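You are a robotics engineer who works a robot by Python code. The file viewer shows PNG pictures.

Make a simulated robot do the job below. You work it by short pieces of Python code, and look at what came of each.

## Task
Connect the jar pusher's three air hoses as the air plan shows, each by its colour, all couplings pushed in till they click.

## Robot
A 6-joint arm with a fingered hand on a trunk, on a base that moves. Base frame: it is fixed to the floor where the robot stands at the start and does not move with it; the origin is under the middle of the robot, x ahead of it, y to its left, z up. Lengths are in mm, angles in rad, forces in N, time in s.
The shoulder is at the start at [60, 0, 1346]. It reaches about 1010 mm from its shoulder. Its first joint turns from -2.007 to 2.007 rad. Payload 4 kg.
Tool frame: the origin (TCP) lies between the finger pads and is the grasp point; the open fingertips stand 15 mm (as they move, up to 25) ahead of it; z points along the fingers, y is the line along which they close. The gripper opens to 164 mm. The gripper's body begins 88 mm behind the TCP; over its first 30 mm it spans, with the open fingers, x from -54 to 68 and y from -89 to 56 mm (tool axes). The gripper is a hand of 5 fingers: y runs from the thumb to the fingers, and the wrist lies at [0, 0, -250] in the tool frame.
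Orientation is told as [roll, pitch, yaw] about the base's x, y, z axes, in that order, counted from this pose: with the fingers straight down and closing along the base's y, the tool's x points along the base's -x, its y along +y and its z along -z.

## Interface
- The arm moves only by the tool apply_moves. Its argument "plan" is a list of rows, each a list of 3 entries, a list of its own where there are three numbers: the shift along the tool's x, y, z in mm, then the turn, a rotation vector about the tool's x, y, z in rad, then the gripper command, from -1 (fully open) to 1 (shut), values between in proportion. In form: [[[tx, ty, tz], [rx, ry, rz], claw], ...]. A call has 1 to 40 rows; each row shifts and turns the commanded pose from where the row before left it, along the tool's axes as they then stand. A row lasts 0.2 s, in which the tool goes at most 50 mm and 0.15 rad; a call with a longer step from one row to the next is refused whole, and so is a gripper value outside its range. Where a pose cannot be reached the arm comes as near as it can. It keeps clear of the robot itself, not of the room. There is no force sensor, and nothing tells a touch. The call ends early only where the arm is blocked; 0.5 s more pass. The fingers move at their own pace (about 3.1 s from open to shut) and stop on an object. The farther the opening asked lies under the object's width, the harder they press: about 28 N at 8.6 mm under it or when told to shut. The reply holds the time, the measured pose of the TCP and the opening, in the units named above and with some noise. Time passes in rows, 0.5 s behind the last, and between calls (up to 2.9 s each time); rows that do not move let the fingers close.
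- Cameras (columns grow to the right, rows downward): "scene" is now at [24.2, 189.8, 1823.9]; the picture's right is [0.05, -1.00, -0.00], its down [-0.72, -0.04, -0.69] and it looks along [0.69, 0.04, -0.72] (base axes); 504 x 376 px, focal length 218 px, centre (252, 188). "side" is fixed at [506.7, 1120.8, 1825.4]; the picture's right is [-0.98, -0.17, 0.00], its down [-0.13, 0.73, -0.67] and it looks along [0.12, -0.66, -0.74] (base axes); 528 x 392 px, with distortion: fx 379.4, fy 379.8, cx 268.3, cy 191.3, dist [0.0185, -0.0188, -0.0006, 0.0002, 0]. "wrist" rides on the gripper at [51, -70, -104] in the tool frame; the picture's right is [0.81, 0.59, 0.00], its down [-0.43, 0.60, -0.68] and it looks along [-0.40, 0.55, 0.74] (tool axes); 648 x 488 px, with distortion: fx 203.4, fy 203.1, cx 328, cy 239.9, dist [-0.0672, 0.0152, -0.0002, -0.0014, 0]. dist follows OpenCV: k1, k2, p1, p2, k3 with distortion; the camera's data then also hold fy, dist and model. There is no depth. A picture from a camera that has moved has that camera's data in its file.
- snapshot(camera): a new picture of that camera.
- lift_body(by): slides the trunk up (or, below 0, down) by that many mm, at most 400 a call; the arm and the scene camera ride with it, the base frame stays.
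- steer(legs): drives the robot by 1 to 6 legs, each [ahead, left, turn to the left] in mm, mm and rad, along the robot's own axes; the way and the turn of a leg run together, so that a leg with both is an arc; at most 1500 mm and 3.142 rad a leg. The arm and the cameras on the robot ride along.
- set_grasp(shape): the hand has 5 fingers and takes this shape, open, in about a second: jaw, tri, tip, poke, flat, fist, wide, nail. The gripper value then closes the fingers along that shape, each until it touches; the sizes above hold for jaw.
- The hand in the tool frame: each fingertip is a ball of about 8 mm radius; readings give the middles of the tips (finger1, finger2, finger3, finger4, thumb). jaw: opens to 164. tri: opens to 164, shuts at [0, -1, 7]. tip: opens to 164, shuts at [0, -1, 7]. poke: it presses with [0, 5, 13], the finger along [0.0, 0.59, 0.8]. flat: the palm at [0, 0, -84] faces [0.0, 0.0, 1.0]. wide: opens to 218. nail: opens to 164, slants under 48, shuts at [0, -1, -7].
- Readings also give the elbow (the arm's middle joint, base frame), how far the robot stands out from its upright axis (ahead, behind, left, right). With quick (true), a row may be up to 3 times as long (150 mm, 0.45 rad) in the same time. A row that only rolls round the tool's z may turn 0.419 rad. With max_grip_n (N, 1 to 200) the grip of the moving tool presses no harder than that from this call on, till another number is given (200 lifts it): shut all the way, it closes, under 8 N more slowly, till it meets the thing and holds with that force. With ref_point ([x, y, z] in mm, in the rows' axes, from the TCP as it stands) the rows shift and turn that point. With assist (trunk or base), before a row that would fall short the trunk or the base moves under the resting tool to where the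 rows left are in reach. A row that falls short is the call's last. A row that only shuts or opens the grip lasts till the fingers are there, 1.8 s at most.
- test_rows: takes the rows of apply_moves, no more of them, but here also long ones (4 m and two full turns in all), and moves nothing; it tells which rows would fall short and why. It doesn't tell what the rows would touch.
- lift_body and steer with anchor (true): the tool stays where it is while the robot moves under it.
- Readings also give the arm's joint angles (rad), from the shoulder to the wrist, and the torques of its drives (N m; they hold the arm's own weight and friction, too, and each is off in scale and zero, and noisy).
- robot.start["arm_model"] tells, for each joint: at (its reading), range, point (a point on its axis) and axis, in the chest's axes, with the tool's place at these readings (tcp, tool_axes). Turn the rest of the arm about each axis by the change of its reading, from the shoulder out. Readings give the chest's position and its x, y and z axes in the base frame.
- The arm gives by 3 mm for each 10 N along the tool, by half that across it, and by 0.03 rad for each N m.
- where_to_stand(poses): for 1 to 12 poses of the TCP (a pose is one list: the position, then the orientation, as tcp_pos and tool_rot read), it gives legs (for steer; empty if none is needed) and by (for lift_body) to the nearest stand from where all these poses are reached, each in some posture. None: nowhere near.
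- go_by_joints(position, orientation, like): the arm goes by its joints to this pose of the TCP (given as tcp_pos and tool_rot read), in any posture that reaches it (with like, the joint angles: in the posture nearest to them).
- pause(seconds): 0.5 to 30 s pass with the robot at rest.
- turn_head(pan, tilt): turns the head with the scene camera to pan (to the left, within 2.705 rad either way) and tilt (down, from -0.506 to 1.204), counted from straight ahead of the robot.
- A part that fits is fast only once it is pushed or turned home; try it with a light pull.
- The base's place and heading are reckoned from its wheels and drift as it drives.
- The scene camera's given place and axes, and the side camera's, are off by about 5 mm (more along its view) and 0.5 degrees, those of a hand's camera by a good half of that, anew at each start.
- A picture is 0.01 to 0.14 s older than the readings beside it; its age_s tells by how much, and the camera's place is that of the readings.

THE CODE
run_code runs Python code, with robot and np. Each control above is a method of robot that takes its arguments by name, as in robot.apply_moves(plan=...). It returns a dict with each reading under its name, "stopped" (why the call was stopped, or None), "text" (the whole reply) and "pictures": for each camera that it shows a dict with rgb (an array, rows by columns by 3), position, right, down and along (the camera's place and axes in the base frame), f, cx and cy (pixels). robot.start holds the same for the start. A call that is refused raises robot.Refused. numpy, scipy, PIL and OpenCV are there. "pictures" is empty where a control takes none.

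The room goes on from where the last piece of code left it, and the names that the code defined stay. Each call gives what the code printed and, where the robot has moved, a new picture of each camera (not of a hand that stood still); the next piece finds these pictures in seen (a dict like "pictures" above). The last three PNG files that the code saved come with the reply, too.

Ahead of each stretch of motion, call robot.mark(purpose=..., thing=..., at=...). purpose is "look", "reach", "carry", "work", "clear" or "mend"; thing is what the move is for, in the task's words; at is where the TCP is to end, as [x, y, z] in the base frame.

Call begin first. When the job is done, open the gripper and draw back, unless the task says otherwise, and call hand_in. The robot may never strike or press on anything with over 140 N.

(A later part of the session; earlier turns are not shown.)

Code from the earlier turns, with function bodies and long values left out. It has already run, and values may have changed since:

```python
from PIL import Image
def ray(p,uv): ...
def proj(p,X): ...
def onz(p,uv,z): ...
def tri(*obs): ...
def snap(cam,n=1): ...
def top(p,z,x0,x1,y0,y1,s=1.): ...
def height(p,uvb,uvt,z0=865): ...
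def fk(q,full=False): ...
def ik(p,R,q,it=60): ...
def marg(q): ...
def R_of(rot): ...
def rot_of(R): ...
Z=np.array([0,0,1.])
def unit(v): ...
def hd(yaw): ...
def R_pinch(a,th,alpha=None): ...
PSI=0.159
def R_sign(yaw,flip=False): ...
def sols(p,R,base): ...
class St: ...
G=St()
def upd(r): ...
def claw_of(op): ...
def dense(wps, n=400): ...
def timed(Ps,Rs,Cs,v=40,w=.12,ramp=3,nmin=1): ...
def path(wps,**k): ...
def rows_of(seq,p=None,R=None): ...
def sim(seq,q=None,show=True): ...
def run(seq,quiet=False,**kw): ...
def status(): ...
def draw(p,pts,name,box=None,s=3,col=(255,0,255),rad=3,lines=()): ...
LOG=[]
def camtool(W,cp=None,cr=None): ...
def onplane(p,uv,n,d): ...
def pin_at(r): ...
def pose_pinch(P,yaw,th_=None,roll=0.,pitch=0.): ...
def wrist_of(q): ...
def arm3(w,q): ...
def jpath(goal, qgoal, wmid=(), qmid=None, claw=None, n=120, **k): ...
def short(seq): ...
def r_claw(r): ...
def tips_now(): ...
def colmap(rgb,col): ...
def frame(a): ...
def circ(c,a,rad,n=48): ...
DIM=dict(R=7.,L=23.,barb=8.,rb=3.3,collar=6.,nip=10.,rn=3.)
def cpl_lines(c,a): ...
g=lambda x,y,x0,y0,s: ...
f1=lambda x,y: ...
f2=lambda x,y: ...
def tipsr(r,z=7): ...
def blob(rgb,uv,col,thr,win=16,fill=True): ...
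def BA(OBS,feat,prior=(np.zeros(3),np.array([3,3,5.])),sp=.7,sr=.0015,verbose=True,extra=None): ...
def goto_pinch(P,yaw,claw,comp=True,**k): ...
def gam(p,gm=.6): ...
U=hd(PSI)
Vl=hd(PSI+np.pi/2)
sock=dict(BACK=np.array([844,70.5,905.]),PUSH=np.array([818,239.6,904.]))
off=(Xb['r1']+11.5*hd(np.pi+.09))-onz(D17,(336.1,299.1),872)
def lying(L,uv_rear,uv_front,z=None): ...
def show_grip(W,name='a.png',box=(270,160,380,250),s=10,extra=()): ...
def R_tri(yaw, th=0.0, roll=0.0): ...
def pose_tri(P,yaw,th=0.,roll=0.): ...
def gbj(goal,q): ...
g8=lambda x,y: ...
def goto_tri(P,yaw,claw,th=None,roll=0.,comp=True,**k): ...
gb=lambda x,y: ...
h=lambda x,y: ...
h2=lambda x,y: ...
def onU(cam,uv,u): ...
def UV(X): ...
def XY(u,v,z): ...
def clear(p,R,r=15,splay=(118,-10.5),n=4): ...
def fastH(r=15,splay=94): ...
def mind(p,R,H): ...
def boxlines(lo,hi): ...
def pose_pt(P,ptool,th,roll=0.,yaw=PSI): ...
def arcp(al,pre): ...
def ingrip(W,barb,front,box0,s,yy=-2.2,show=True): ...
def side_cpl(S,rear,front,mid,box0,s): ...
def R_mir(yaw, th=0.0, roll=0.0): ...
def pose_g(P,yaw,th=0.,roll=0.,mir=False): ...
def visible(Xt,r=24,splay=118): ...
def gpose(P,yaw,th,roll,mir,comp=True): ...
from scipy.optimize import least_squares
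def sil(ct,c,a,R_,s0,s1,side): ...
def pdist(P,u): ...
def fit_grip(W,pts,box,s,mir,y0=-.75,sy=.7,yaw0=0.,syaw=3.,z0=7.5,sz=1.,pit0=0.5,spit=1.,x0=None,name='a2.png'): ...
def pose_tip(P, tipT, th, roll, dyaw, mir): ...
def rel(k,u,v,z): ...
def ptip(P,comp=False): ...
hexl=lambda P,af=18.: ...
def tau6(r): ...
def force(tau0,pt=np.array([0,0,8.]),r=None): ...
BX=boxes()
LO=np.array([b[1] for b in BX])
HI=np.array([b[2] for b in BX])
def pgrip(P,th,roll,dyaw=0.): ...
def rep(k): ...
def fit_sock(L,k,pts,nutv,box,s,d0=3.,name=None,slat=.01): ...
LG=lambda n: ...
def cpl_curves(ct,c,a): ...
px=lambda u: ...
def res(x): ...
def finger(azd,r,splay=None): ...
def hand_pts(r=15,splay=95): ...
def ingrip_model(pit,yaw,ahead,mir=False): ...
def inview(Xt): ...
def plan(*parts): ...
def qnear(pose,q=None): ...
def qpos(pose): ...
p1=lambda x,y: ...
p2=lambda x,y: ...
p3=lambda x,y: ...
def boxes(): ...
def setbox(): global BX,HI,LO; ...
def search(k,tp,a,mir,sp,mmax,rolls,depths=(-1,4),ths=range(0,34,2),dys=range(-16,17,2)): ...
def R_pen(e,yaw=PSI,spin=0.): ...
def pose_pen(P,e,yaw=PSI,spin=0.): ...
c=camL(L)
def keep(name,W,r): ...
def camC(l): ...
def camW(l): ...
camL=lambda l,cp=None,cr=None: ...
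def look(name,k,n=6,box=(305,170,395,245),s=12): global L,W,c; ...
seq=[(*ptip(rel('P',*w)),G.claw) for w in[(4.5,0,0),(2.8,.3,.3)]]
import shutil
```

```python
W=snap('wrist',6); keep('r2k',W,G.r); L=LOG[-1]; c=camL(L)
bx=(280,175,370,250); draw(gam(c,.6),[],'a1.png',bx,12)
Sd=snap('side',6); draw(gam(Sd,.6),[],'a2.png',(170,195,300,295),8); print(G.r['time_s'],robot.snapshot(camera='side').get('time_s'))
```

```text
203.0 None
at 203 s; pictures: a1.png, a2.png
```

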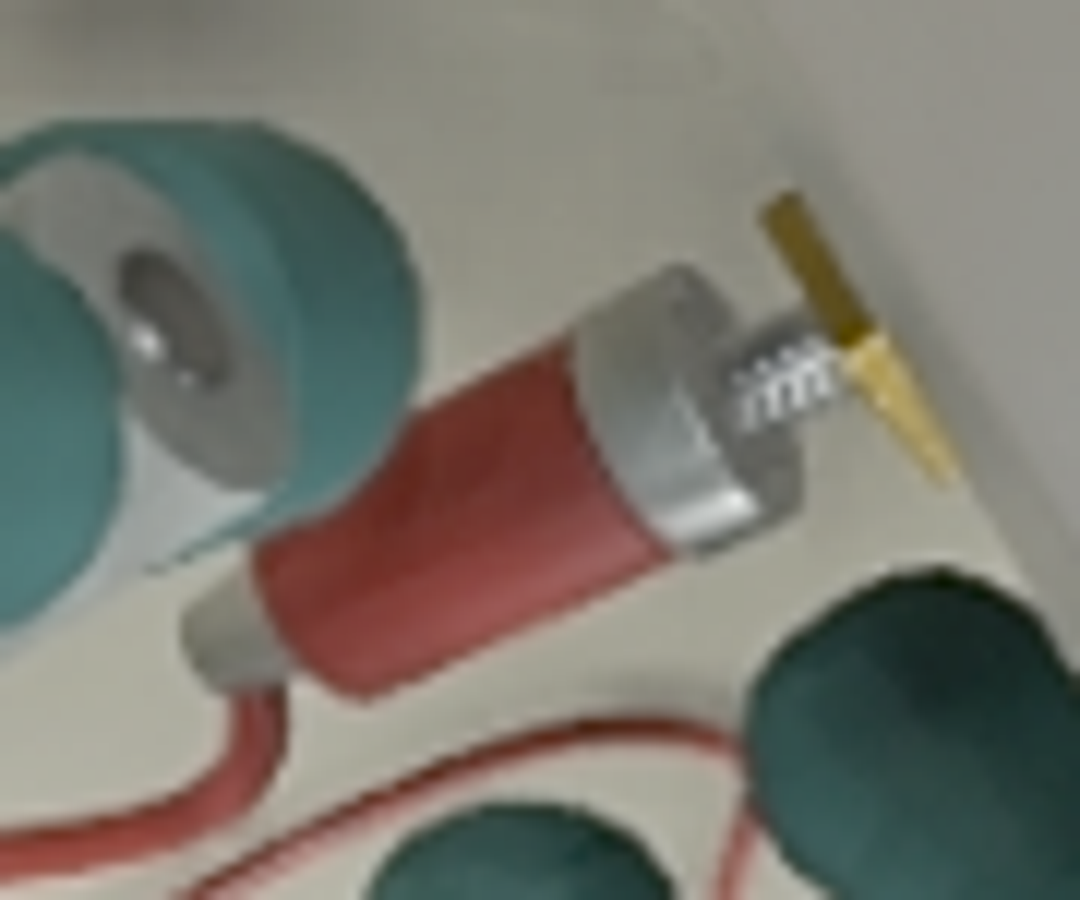

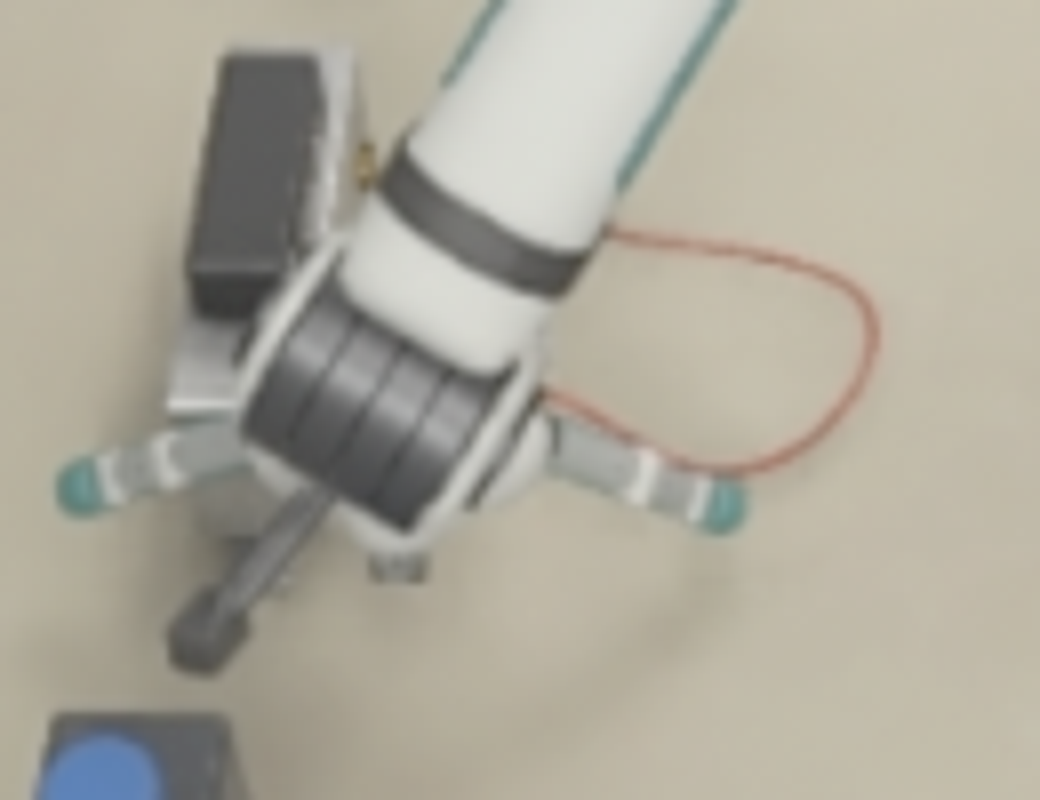

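```python
def fit_free(L,k,pts,nutv,box,s,d0=4.,name='a2.png',slat=.3):
    cam=camL(L); P0=sock[k]; px=lambda u:np.array(g(*u,box[0],box[1],s)); Lt=DIM['L']+DIM['collar']+DIM['nip']
    def ca(x):
        P=P0+x[3:6]; a=unit(U+x[1]*Vl+x[2]*Z); return P+x[6]*Vl+x[7]*Z+(x[0]-Lt)*a,a,P
    def res(x):
        c_,a,P=ca(x); C=cpl_curves(cam,c_,a); o=[]
        for kk,L_ in pts.items():
            Ps=[proj(cam,C[kk+t]) for t in('+1','-1')] if kk in('s','n','b') else [proj(cam,C[kk])]
            o+=[min(pdist(Q_,px(u)) for Q_ in Ps)/.5 for u in L_]
        Hx=proj(cam,hexl(P+.4*U,16.2)); o+=[pdist(Hx,px(u))/.4 for u in nutv]
        return np.r_[o,x[3:6]/.8,x[6:]/slat]
    f=least_squares(res,[d0,0,0,0,0,0,0,0],x_scale=[1,.05,.05,1,1,1,1,1]); c_,a,P=ca(f.x)
    print(L['name'],'depth %.1f'%f.x[0],'dir',np.degrees(f.x[1:3]),'lat',f.x[6:],'shift',UV(f.x[3:6]),'rim rel',UV(c_)-UV(P0),'cost %.1f'%f.cost)
    draw(gam(cam,.6),[],name,box,s,lines=list(cpl_curves(cam,c_,a).values())+[hexl(P+.4*U,16.2)],col=(0,255,255)); return c_,a
pts=dict(s=[(450,397),(540,349),(620,292),(400,686),(520,630),(640,572),(740,532)],rim=[(252,560),(280,630),(320,680),(360,702)],front=[(570,345),(580,410),(615,490),(670,555)],collar=[(680,263),(715,290),(803,480),(790,510),(680,390),(715,460)],n=[(770,322),(820,412)],barb=[(182,630),(195,670),(225,690)],b=[(215,590)])
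rimP,aP=fit_free(L,'P',pts,[(758,215),(800,293),(845,355),(890,420),(940,483)],bx,12)
def pen_goal(P,e,yaw=PSI): return pose_pen(P,e,yaw)
CPL=lambda c_,a:('cpl',tuple(np.minimum(UV(c_-8*a),UV(c_+27*a))-7),tuple(np.maximum(UV(c_-8*a),UV(c_+27*a))+7))
def extra(*bs):
    global BX,LO,HI
    BX=boxes()+list(bs); LO=np.array([b[1] for b in BX]); HI=np.array([b[2] for b in BX])
extra(CPL(rimP,aP)); H30=fastH(28,118)
p0,R0=G.pc.copy(),G.Rc.copy(); gP=rimP+10*aP
goal=pen_goal(gP+38*Z-8*U,24); print(sols(*goal,G.cp))
seq=plan(lambda:path([(p0-14*R0[:,2]-3*U,R0,G.claw),(p0-45*R0[:,2]-16*U,R0,G.claw)],v=14,ramp=1),lambda:jpath(goal,qpos(goal),wmid=[(610,640,1165)],claw=r_claw(29),v=30,w=.13,ramp=2))
print([(round(m[0]),m[1]) for m in [mind(s[0],s[1],H30) for s in seq]]); Q=sim(seq); print(np.round([UV(s[0])-UV(sock['P']) for s in seq[::2]])); print(short(seq[:40]))
```

```text
r2k depth 2.5 dir [ 5.32 11.59] lat [ 0.23 -0.15] shift [ 0.09  1.45 -0.5 ] rim rel [-33.34  -1.42  -7.41] cost 13.9
[array([-1.07,  0.71,  2.26, -2.16,  1.05, -0.15]), array([-1.07,  0.71,  2.26,  0.98, -1.05,  2.99])]
[(1, 'f2/sol'), (8, 'f2/sol'), (10, 'cam/reg'), (7, 'cam/reg'), (7, 'cam/reg'), (9, 'cam/reg'), (15, 'cam/reg'), (24, 'f2/sol'), (21, 'f2/sol'), (19, 'f2/sol'), (19, 'f2/sol'), (20, 'f2/sol'), (23, 'f2/sol'), (26, 'f2/sol'), (29, 'f2/sol'), (31, 'f1/valve'), (30, 'f1/valve'), (32, 'f1/valve'), (33, 'f1/cpl'), (25, 'f1/cpl'), (21, 'f1/cpl'), (22, 'f1/cpl'), (24, 'f1/cpl'), (31, 'f1/cpl'), (34, 'f2/sol'), (31, 'f2/sol'), (28, 'f2/sol'), (25, 'f2/sol'), (22, 'f2/sol'), (20, 'f2/sol'), (19, 'f2/sol'), (20, 'f2/sol'), (23, 'f3/sol'), (24, 'f3/sol'), (26, 'f2/valve'), (21, 'th/sol'), (18, 'th/sol'), (11, 'f2/cpl'), (5, 'f2/cpl'), (2, 'f2/cpl')]
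rows 40 end q [-1.07  0.71  2.26 -2.16  1.05 -0.15] min margins [0.87 0.88 0.3  0.7  0.16 0.37] max step [0.01 0.02 0.04 0.05 0.02 0.09]
[[-27.   5.  13.]
 [-36.  18.  32.]
 [-46.  26.  45.]
 [-45.  17.  53.]
 [-41.   2.  67.]
 [-37. -11.  81.]
 [-31. -21.  94.]
 [-25. -28. 106.]
 [-19. -34. 117.]
 [-14. -37. 125.]
 [-10. -37. 131.]
 [ -7. -36. 134.]
 [ -6. -33. 134.]
 [ -6. -29. 130.]
 [ -8. -24. 123.]
 [-11. -19. 113.]
 [-15. -13.  99.]
 [-21.  -8.  81.]
 [-28.  -4.  60.]
 [-36.  -1.  39.]]
every row is in reach
at 203 s; pictures: scene, wrist, side, a2.png
```

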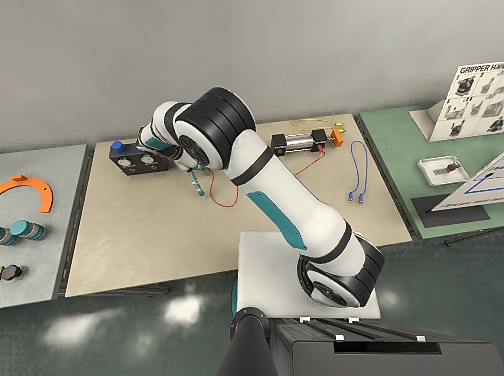

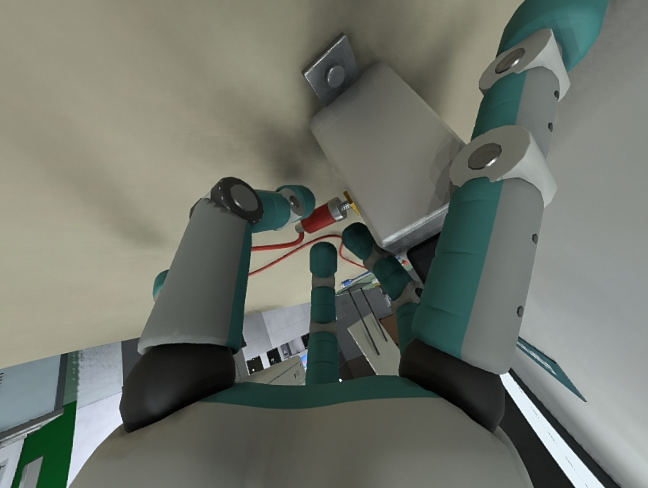

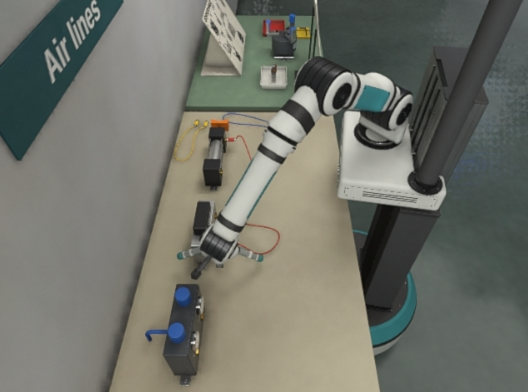

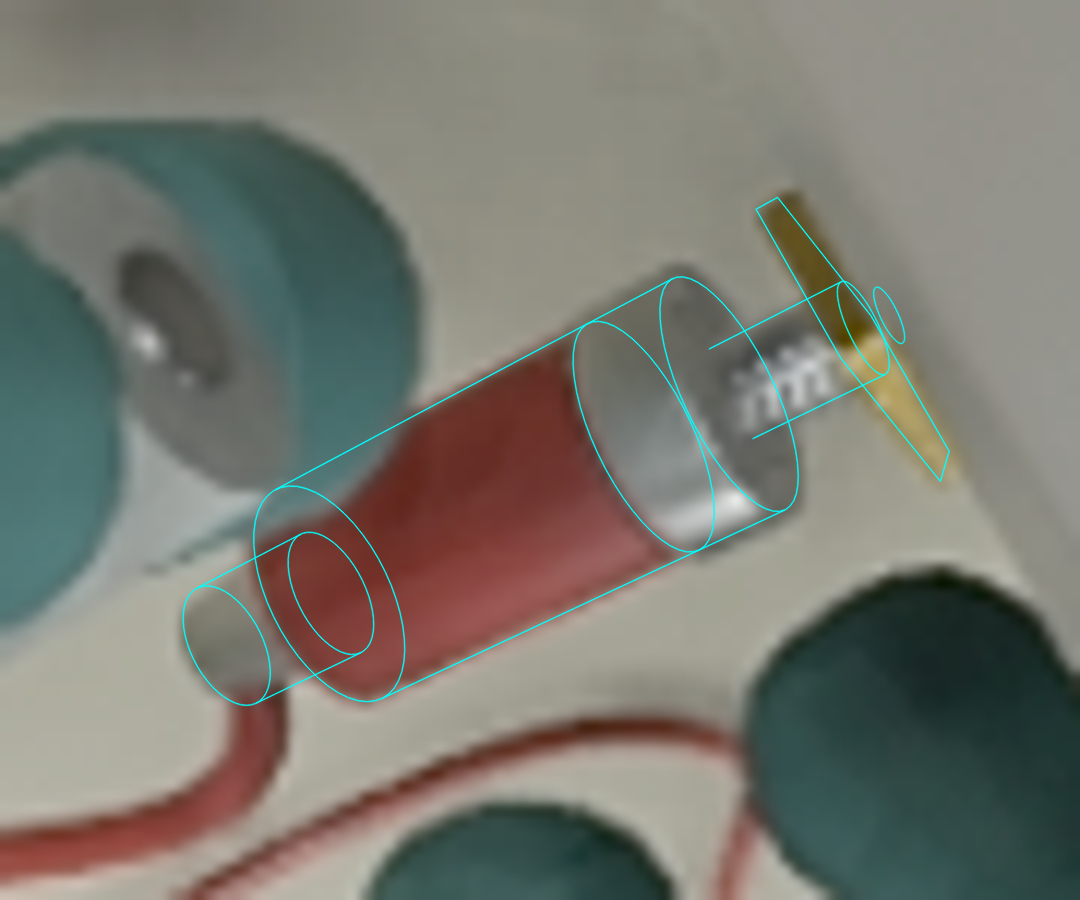

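```python
goal=pen_goal(rel('P',-30,0,43),24)
seq=plan(lambda:path([(p0-14*R0[:,2]-3*U,R0,G.claw),(p0-42*R0[:,2]-20*U-4*Vl,R0,G.claw)],v=16,ramp=1),lambda:jpath(goal,qpos(goal),wmid=[(605,635,1150)],claw=r_claw(29),v=32,w=.14,ramp=2))
cl_=[round(mind(s[0],s[1],H30)[0]) for s in seq]; print(cl_); Q=sim(seq); t=short(seq[:40]); print(t)
if t.startswith('every') and min(cl_[1:])>4:
    robot.mark(purpose="reach",thing="other red hose coupling (grip anew along its axis for port A)",at=[float(x) for x in goal[0]])
    r=run(seq); W=snap('wrist',6); keep('r2l',W,r); L=LOG[-1]; c=camL(L)
    draw(gam(c,.6),[],'a1.png',(250,130,400,270),7,lines=[hexl(sock['P'],16),hexl(sock['A'],16)]+list(cpl_curves(c,rimP,aP).values()),col=(0,255,255))
```

```text
[2, 12, 10, 12, 14, 20, 22, 22, 19, 17, 15, 14, 14, 16, 18, 19, 21, 14, 7, 10, 15, 19, 18, 16, 15, 14, 14, 16, 19, 20, 23, 25, 22, 19, 18, 13, 10]
rows 37 end q [-1.07  0.68  2.27 -2.15  1.04 -0.17] min margins [0.87 0.91 0.29 0.71 0.18 0.36] max step [0.02 0.03 0.04 0.06 0.02 0.09]
every row is in reach
t 210.7 p [734.6 528.  948.8] err [ 1.7 -0.3  0.8] rot err mrad [-1.1  0.8 -4.8] open 42.2
 tips [[112.5, -35.7, -10.2], [16.9, 23.6, 6.6], [-15.1, 22.8, 6.7], [-112.5, -36.1, -11.2], [-0.4, -29.7, 6.0]]
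 q [-1.068, 0.675, 0.0, 2.271, -2.15, 1.038, -0.178] tau [0.35, -19.75, 1.19, -2.55, -0.29, 1.07, -0.23]
at 211 s; pictures: scene, wrist, side, a1.png
```

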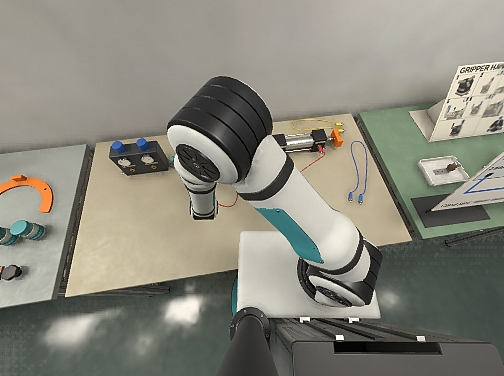

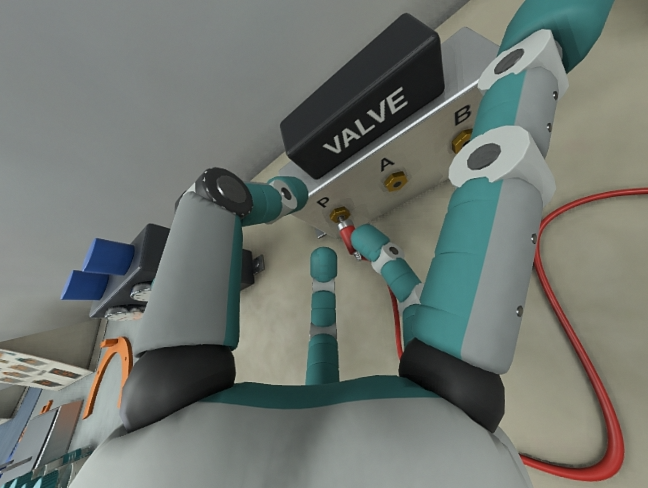

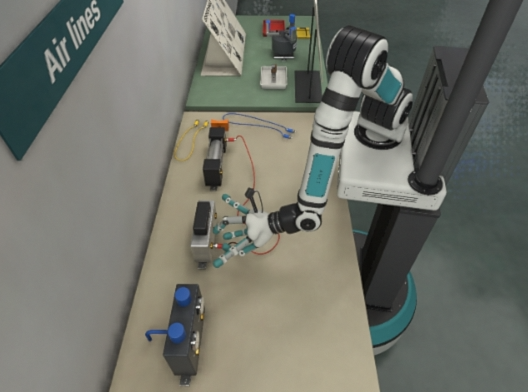

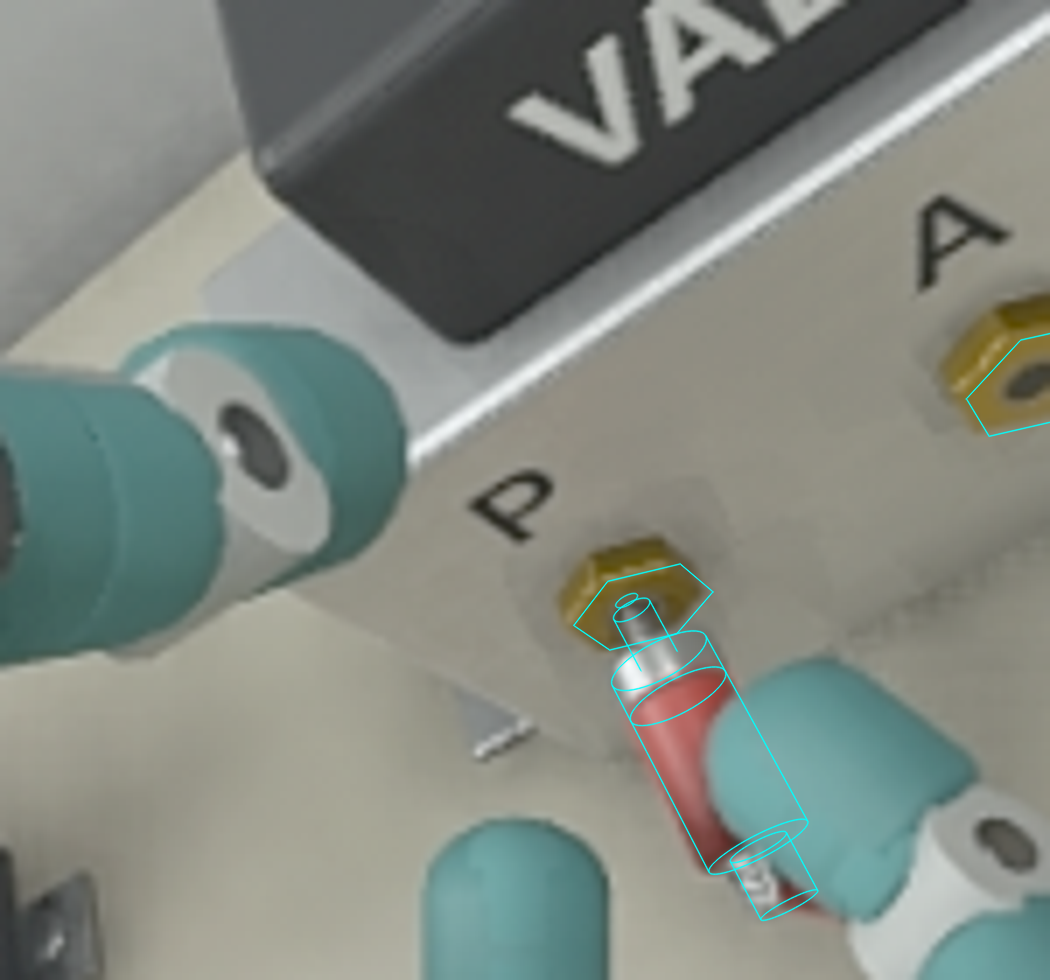

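```python
ck=camL(LG('r2k')); Sd=snap('side',6); Sd2=dict(Sd,position=np.array(Sd['position'])+off)
draw(gam(Sd2,.6),[rimP-8*aP],'a2.png',(200,215,290,280),12)
draw(gam(c,.6),[rimP-8*aP],'a1.png',(330,215,430,365),7)
for q in[(260,690),(258,740),(235,795),(150,828),(0,858)]:
    o,d=ray(ck,g(*q,280,175,12)); print(q,[np.round(UV(o+d*(v_-(o@Vl))/(d@Vl))-UV(sock['P']),0).tolist() for v_ in sock['P']@Vl+np.array([0,-8,-16,-24])])
```

```text
(260, 690) [[-39.0, 0.0, -4.0], [-43.0, -8.0, -8.0], [-47.0, -16.0, -13.0], [-51.0, -24.0, -17.0]]
(258, 740) [[-41.0, -0.0, -2.0], [-45.0, -8.0, -6.0], [-49.0, -16.0, -10.0], [-53.0, -24.0, -14.0]]
(235, 795) [[-43.0, 0.0, 1.0], [-48.0, -8.0, -3.0], [-52.0, -16.0, -7.0], [-56.0, -24.0, -11.0]]
(150, 828) [[-49.0, 0.0, -1.0], [-54.0, -8.0, -5.0], [-59.0, -16.0, -9.0], [-63.0, -24.0, -13.0]]
(0, 858) [[-60.0, 0.0, -5.0], [-65.0, -8.0, -9.0], [-70.0, -16.0, -14.0], [-76.0, -24.0, -18.0]]
at 211 s; pictures: a2.png, a1.png
```

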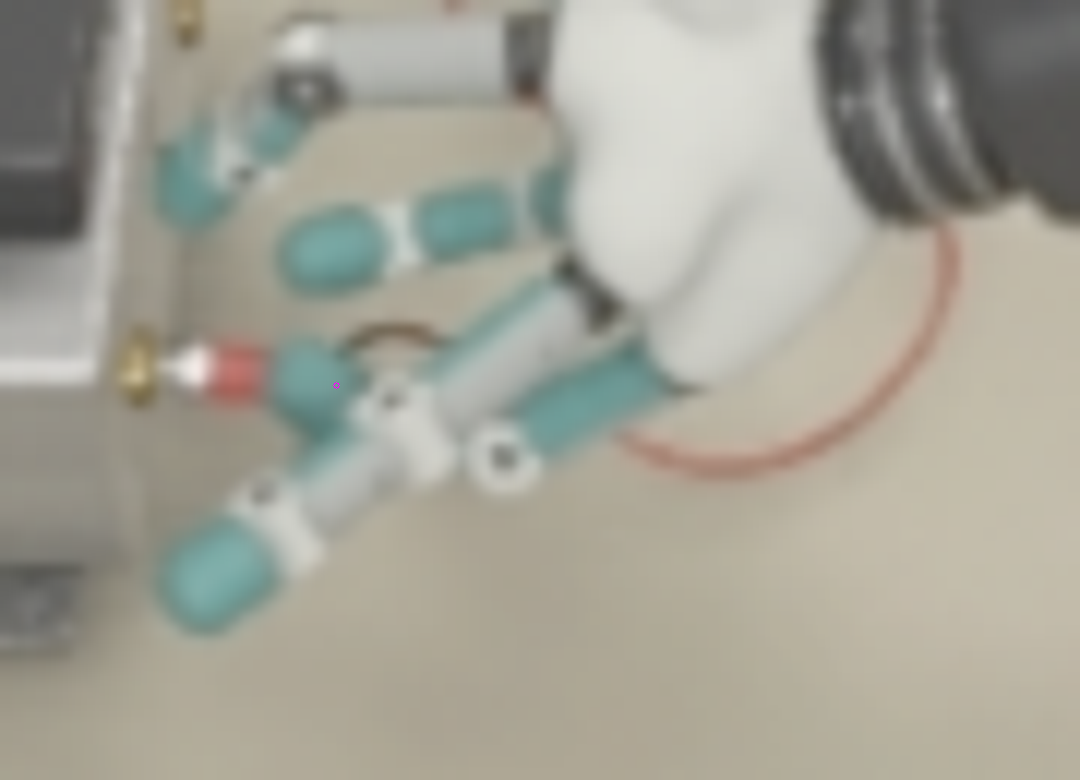

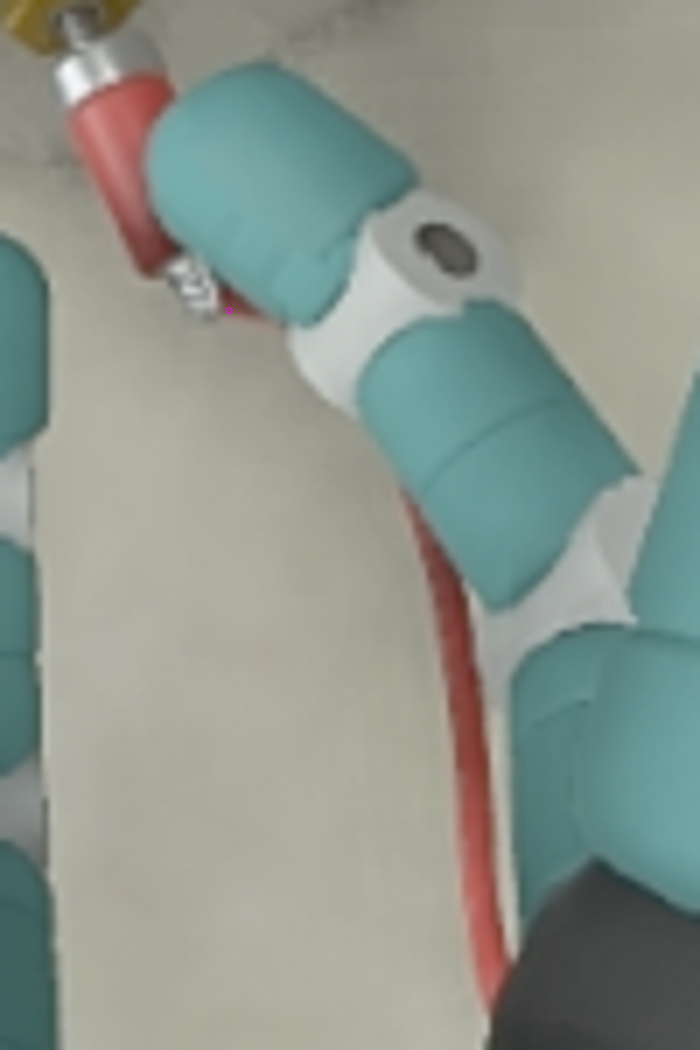

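```python
for k in('P','A','B'): sock[k]=sock[k]+0.7*Vl
setbox(); cl=r_claw(33); H33=fastH(33,118)
seq=path([(*pen_goal(rel('P',-27,-3.5,30),25),cl),(*pen_goal(rel('P',-24,-3.5,10),25),cl),(*pen_goal(rel('P',-23,-3.5,-3.5),25),cl)],v=10,ramp=2); seq=[(p,R,cl) for p,R,_ in seq]
print([(round(m[0]),m[1]) for m in [mind(s[0],s[1],H33) for s in seq]]); sim(seq); t=short(seq); print(t)
if t.startswith('every'):
    robot.mark(purpose="reach",thing="other red hose coupling (grip anew along its axis for port A)",at=[float(x) for x in seq[-1][0]])
    r=run(seq); W=snap('wrist',6); keep('r2m',W,r); L=LOG[-1]; c=camL(L)
    draw(gam(c,.6),[],'a1.png',(270,150,400,280),8,lines=[hexl(sock['P'],16),hexl(sock['A'],16)]+list(cpl_curves(c,rimP,aP).values()),col=(0,255,255))
```

```text
[(20, 'th/sol'), (18, 'th/sol'), (15, 'th/valve'), (9, 'th/valve'), (7, 'th/valve'), (6, 'th/valve'), (3, 'f2/table')]
rows 7 end q [-1.04  0.82  2.2  -2.21  1.06 -0.1 ] min margins [0.89 0.99 0.29 0.65 0.35 2.82] max step [0.01 0.03 0.01 0.01 0.01 0.01]
every row is in reach
t 212.4 p [743.2 525.7 903.7] err [ 2.9 -0.9  2.1] rot err mrad [-1.7 -1.8 -3.8] open 50.5
 tips [[112.5, -35.7, -10.2], [20.4, 27.3, 7.5], [-18.6, 26.9, 7.0], [-112.5, -36.1, -11.2], [-0.6, -32.8, 5.4]]
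 q [-1.044, 0.808, 0.0, 2.206, -2.206, 1.058, -0.11] tau [0.61, -21.13, 0.93, -2.19, -0.2, 1.17, -0.16]
at 212 s; pictures: scene, wrist, side, a1.png
```

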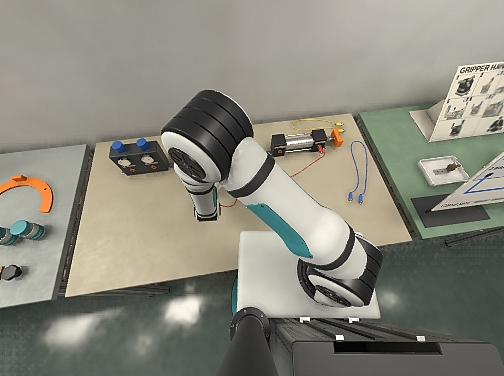

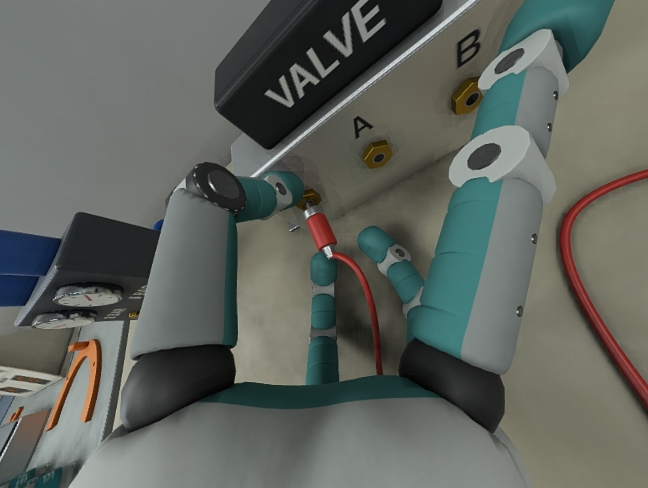

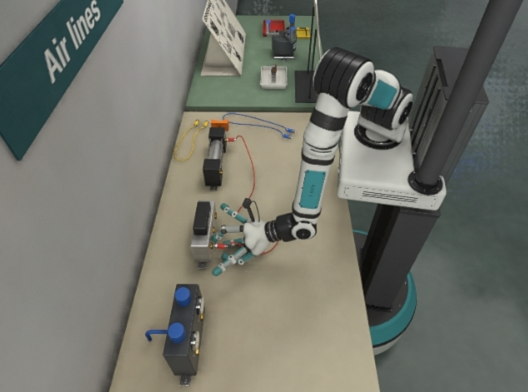

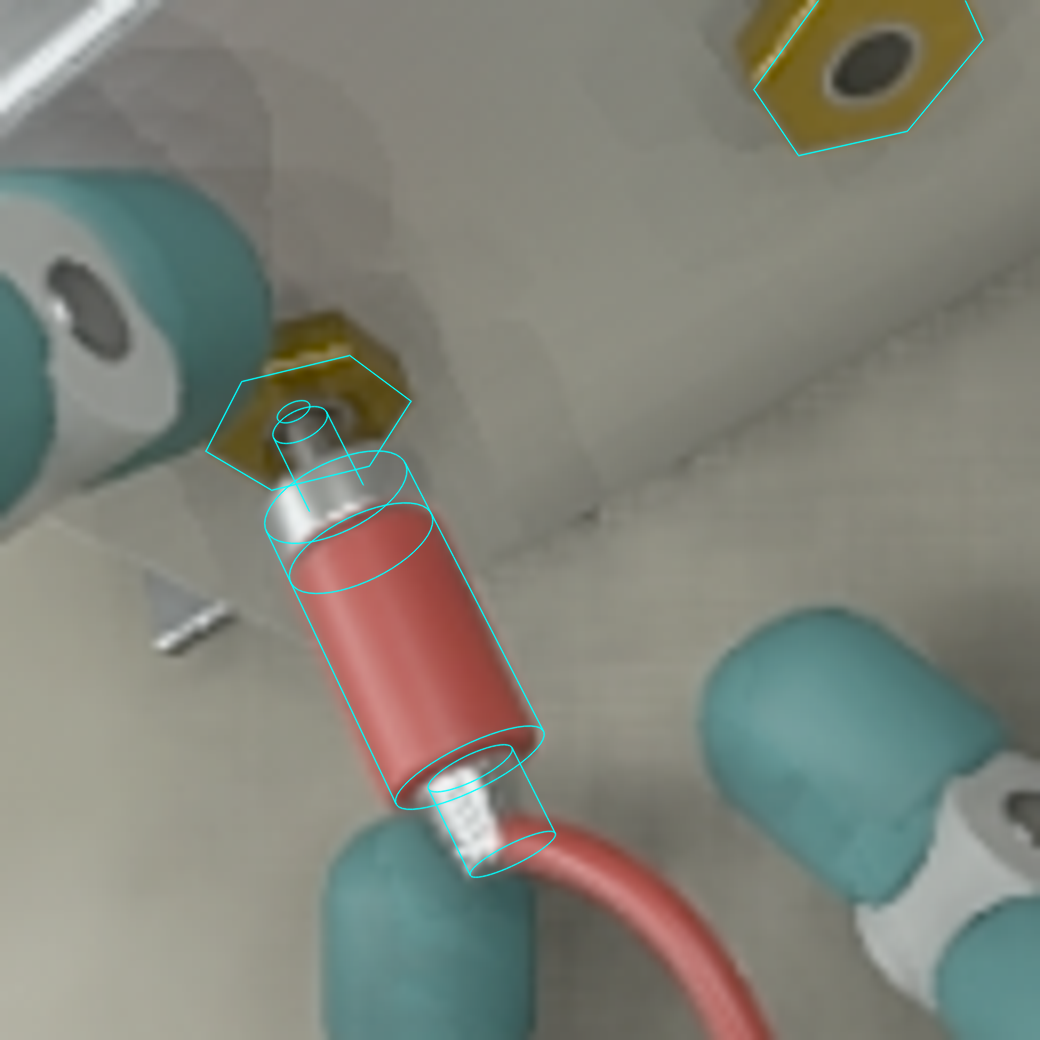

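```python
obsA=[(camL(LG('r2l')),g(1028,382,250,130,7)),(c,g(872,64,270,150,8))]
seq=[(*pen_goal(rel('P',-22.7,-2,-3.7),24),r_claw(26)),(*pen_goal(rel('P',-22.5,-.5,-3.7),23),r_claw(20)),(*pen_goal(rel('P',-22.5,0,-3.5),22),r_claw(16)),
     (*pen_goal(rel('P',-22.5,0,-2.2),21),claw_of(8)),(*pen_goal(rel('P',-22.5,0,-.8),20),claw_of(8)),(*pen_goal(rel('P',-22.5,0,0),19),claw_of(8)),(*pen_goal(rel('P',-22.5,0,0),19),claw_of(7.9))]
seq[-1]=(seq[-1][0],seq[-1][1],claw_of(8))
robot.mark(purpose="reach",thing="other red hose coupling (grip anew along its axis for port A)",at=[float(x) for x in seq[-1][0]])
r=run(seq,max_grip_n=10); W=snap('wrist',6); keep('r2n',W,r); L=LOG[-1]; c=camL(L)
draw(gam(c,.6),[],'a1.png',(280,175,370,265),11,lines=[hexl(sock['P'],16)]+list(cpl_curves(c,rel('P',-34,0,0),U).values()),col=(0,255,255)); None
```

```text
t 214.3 p [741.8 530.7 906.9] err [1.8 0.6 2.4] rot err mrad [ 2.9  0.7 -3.8] open 15.6
 tips [[102.8, -34.2, -1.1], [8.5, 10.8, 4.4], [-7.4, 10.3, 3.8], [-103.9, -34.2, -2.9], [0.0, -13.8, 5.6]]
 q [-1.07, 0.869, 0.0, 2.185, -2.204, 1.185, -0.07] tau [-0.01, -19.89, 1.18, -1.15, -0.02, 0.86, -0.14]
at 214 s; pictures: scene, wrist, side, a1.png
```

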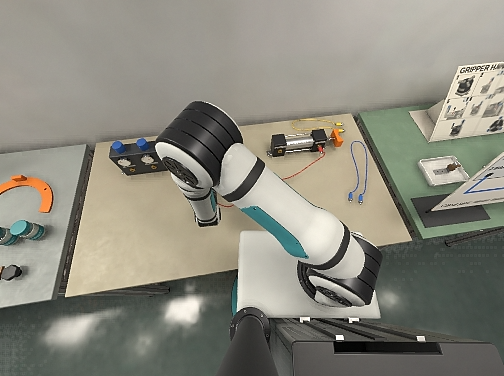

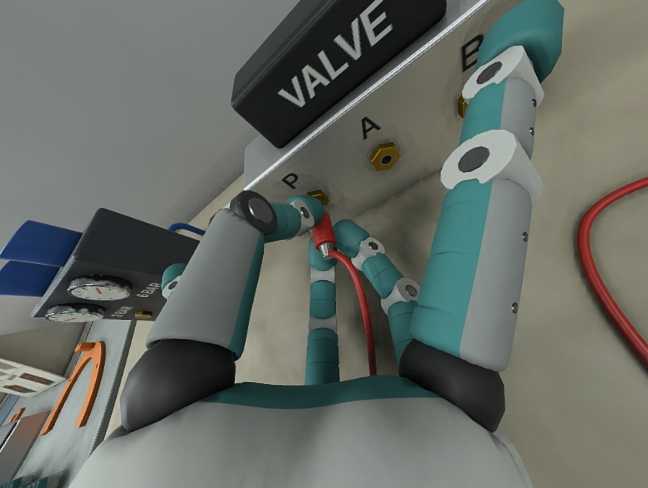

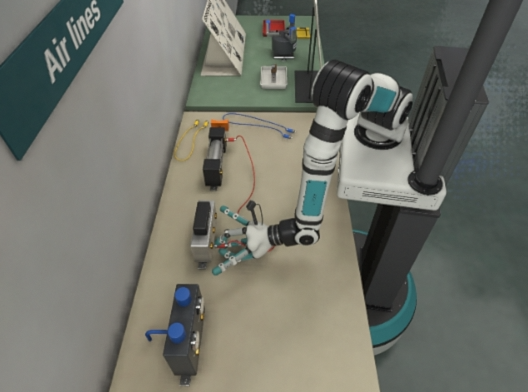

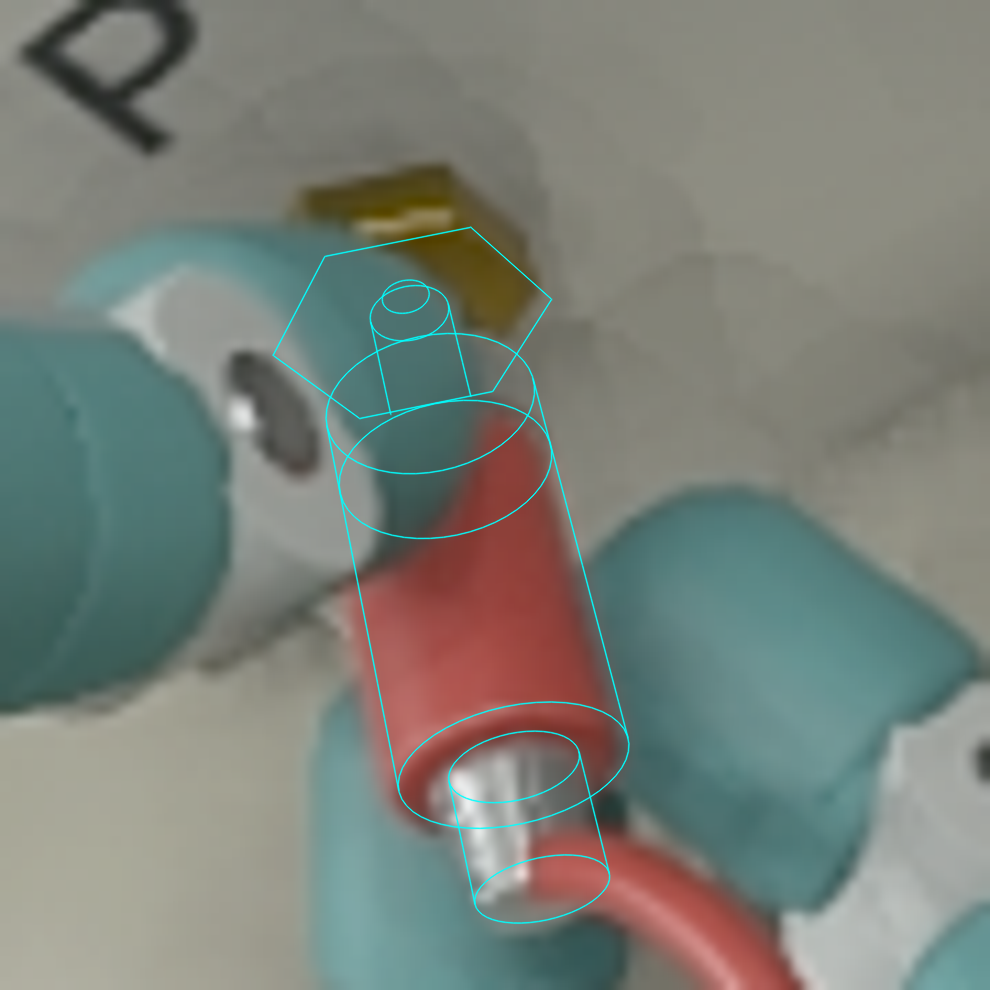

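```python
tau0=tau6(G.r); obsA.append((c,(386.3,157.5)))
robot.mark(purpose="carry",thing="red hose coupling to valve A",at=[float(x) for x in pen_goal(rel('A',-31,0,0),19)[0]])
r=run([(G.pc,G.Rc,G.claw)]*2,max_grip_n=16,quiet=True); W=snap('wrist',6); keep('r2o',W,r)
seq=path([(*pen_goal(rel('P',-28,0,0),19),G.claw),(*pen_goal(rel('P',-32,-3,0),19),G.claw),(*pen_goal(rel('P',-33,-14,0),19),G.claw),(*pen_goal(rel('A',-32,14,0),19),G.claw)],v=9,ramp=2)
t=short(seq); print(t)
if t.startswith('every'):
    r=run(seq); W=snap('wrist',6); keep('r2p',W,r); L=LOG[-1]; c=camL(L)
    bx=(290,170,370,265)
    Image.fromarray(np.hstack([draw(gam(camL(LG('r2o')),.6),[],None,bx,9,lines=[hexl(sock['P'],16)],col=(0,255,255)),draw(gam(c,.6),[],None,bx,9,lines=[hexl(sock['A'],16)],col=(0,255,255))])).save('a1.png')
```

```text
every row is in reach
t 217.3 p [737.  488.6 906.8] err [-0.  -0.   2.3] rot err mrad [-0.7  4.1 -4.8] open 14.4
 tips [[99.6, -32.4, -0.2], [7.5, 10.1, 4.7], [-6.9, 10.2, 5.3], [-89.3, -29.2, 4.7], [0.5, -13.2, 5.2]]
 q [-1.019, 0.85, 0.0, 2.288, -2.279, 1.234, 0.002] tau [-0.06, -20.07, 0.77, -0.83, 0.09, 1.29, -0.2]
at 217 s; pictures: scene, wrist, side, a1.png
```

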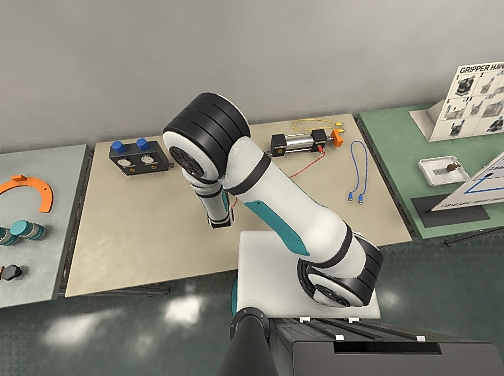

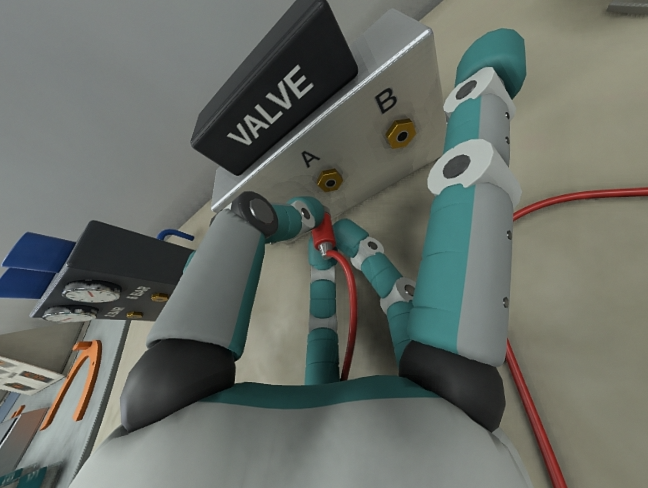

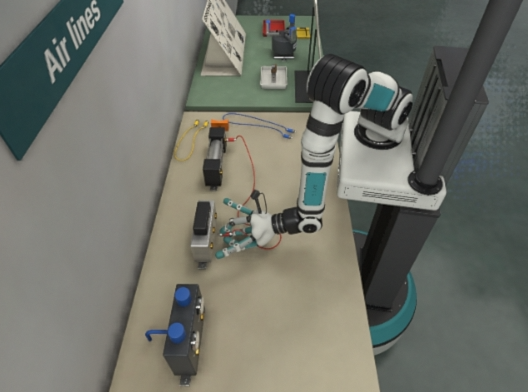

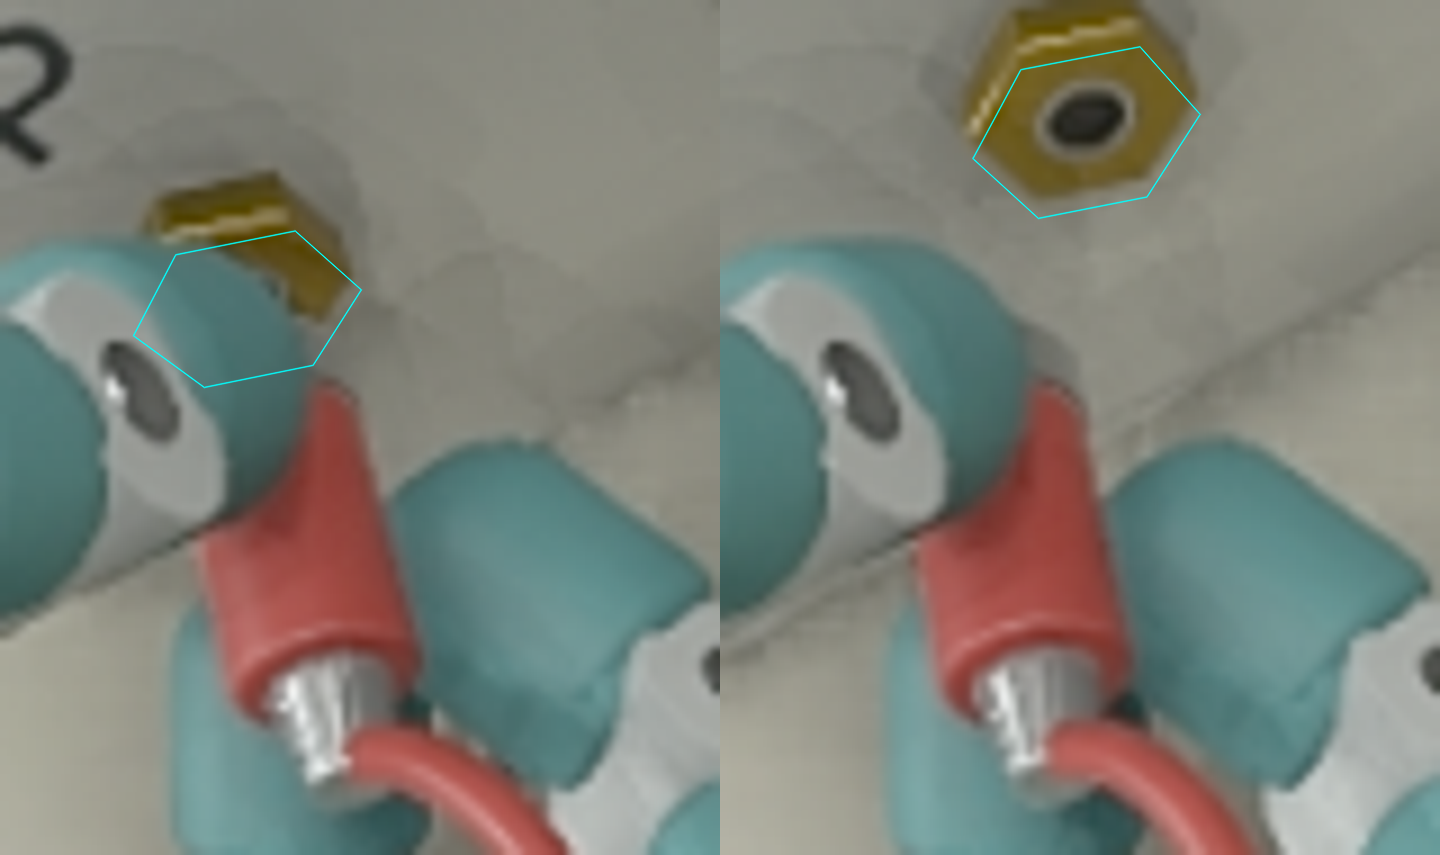

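```python
def fit_pen(W,pts,box,s,dx=0):
    ct=camtool(W); px=lambda u:np.array(g(u[0]-dx,u[1],box[0],box[1],s))
    def ca(x): return x[:3],unit([x[3],x[4],1])
    def res(x):
        c_,a=ca(x); C=cpl_curves(ct,c_,a); o=[]
        for k,L_ in pts.items():
            Ps=[proj(ct,C[k+t]) for t in('+1','-1')] if k in('s','n','b') else [proj(ct,C[k])]
            o+=[min(pdist(P,px(u)) for P in Ps)/.4 for u in L_]
        m=c_+a*(5-c_[2])/a[2]
        return np.r_[o,m[0]/.6,(m[1]+.8)/.6,x[3]/.06,(x[4]+.34)/.06]
    f=least_squares(res,[0,3,-5,0,-.34],x_scale=[1,1,1,.05,.05]); c_,a=ca(f.x); tip=c_+a*(DIM['L']+DIM['collar']+DIM['nip'])
    print('rim',c_,'axis deg',np.degrees(np.arctan(f.x[3:])),'tip',tip,'cost %.1f'%f.cost)
    return tip,a,draw(gam(ct,.6),[],None,box,s,lines=list(cpl_curves(ct,c_,a).values()),col=(0,255,255))
t1,a1_,i1=fit_pen(LG('r2o')['W'],dict(s=[(357,410),(385,520),(410,620),(200,560),(215,630),(228,685)],rim=[(243,712),(420,665),(255,665),(320,628),(385,628)],front=[(318,380),(345,390)],bbase=[(275,685),(320,652),(375,655)],b=[(398,690),(285,735)],barb=[(312,785),(350,797)]),bx,9)
t2,a2_,i2=fit_pen(LG('r2p')['W'],dict(s=[(1083,410),(1104,520),(1124,620),(918,560),(930,630),(941,685)],rim=[(952,712),(1132,665),(968,662),(1030,626),(1095,626)],front=[(1040,379),(1070,390)],collar=[(1040,330),(1068,350)],bbase=[(980,682),(1030,648),(1080,652)],b=[(1102,690),(985,735)],barb=[(1012,785),(1052,797)]),bx,9,720)
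Image.fromarray(np.hstack([i1,i2])).save('a1.png')
obsA.append((c,g(1086-720,118,290,170,9))); XA,rs=tri(*obsA); print('A',UV(XA)-UV(sock['A']),rs)
lo=LG('r2o'); print('in P: tip rel',UV(lo['pc']+lo['Rc']@t1)-UV(sock['P']),np.degrees(UV(lo['Rc']@a1_)[1:]),'nut seen',UV(onplane(camL(lo),g(245,292,290,170,9),U,sock['P']@U+.4))-UV(sock['P']))
print('A now',UV(onplane(c,obsA[-1][1],U,sock['A']@U))-UV(sock['A']),'shift of tip',UV(G.Rc@(t2-t1)),np.degrees(UV(G.Rc@a2_)[1:]))
```

```text
rim [ 0.18  3.42 -5.71] axis deg [ -0.49 -21.89] tip [ -0.11 -10.26  28.34] cost 11.6
rim [-0.3   2.81 -5.93] axis deg [  1.64 -18.45] tip [ 0.7  -8.8  28.87] cost 16.3
A [ 0.48 -0.23  0.75] [0.85 0.98 0.89 0.6 ]
in P: tip rel [1.96 0.11 2.43] [0.46 2.89] nut seen [ 0.4  -1.06  1.6 ]
A now [ 0.   -1.    1.58] shift of tip [ 0.03 -0.81 -1.56] [-1.56 -0.55]
at 217 s; pictures: a1.png
```

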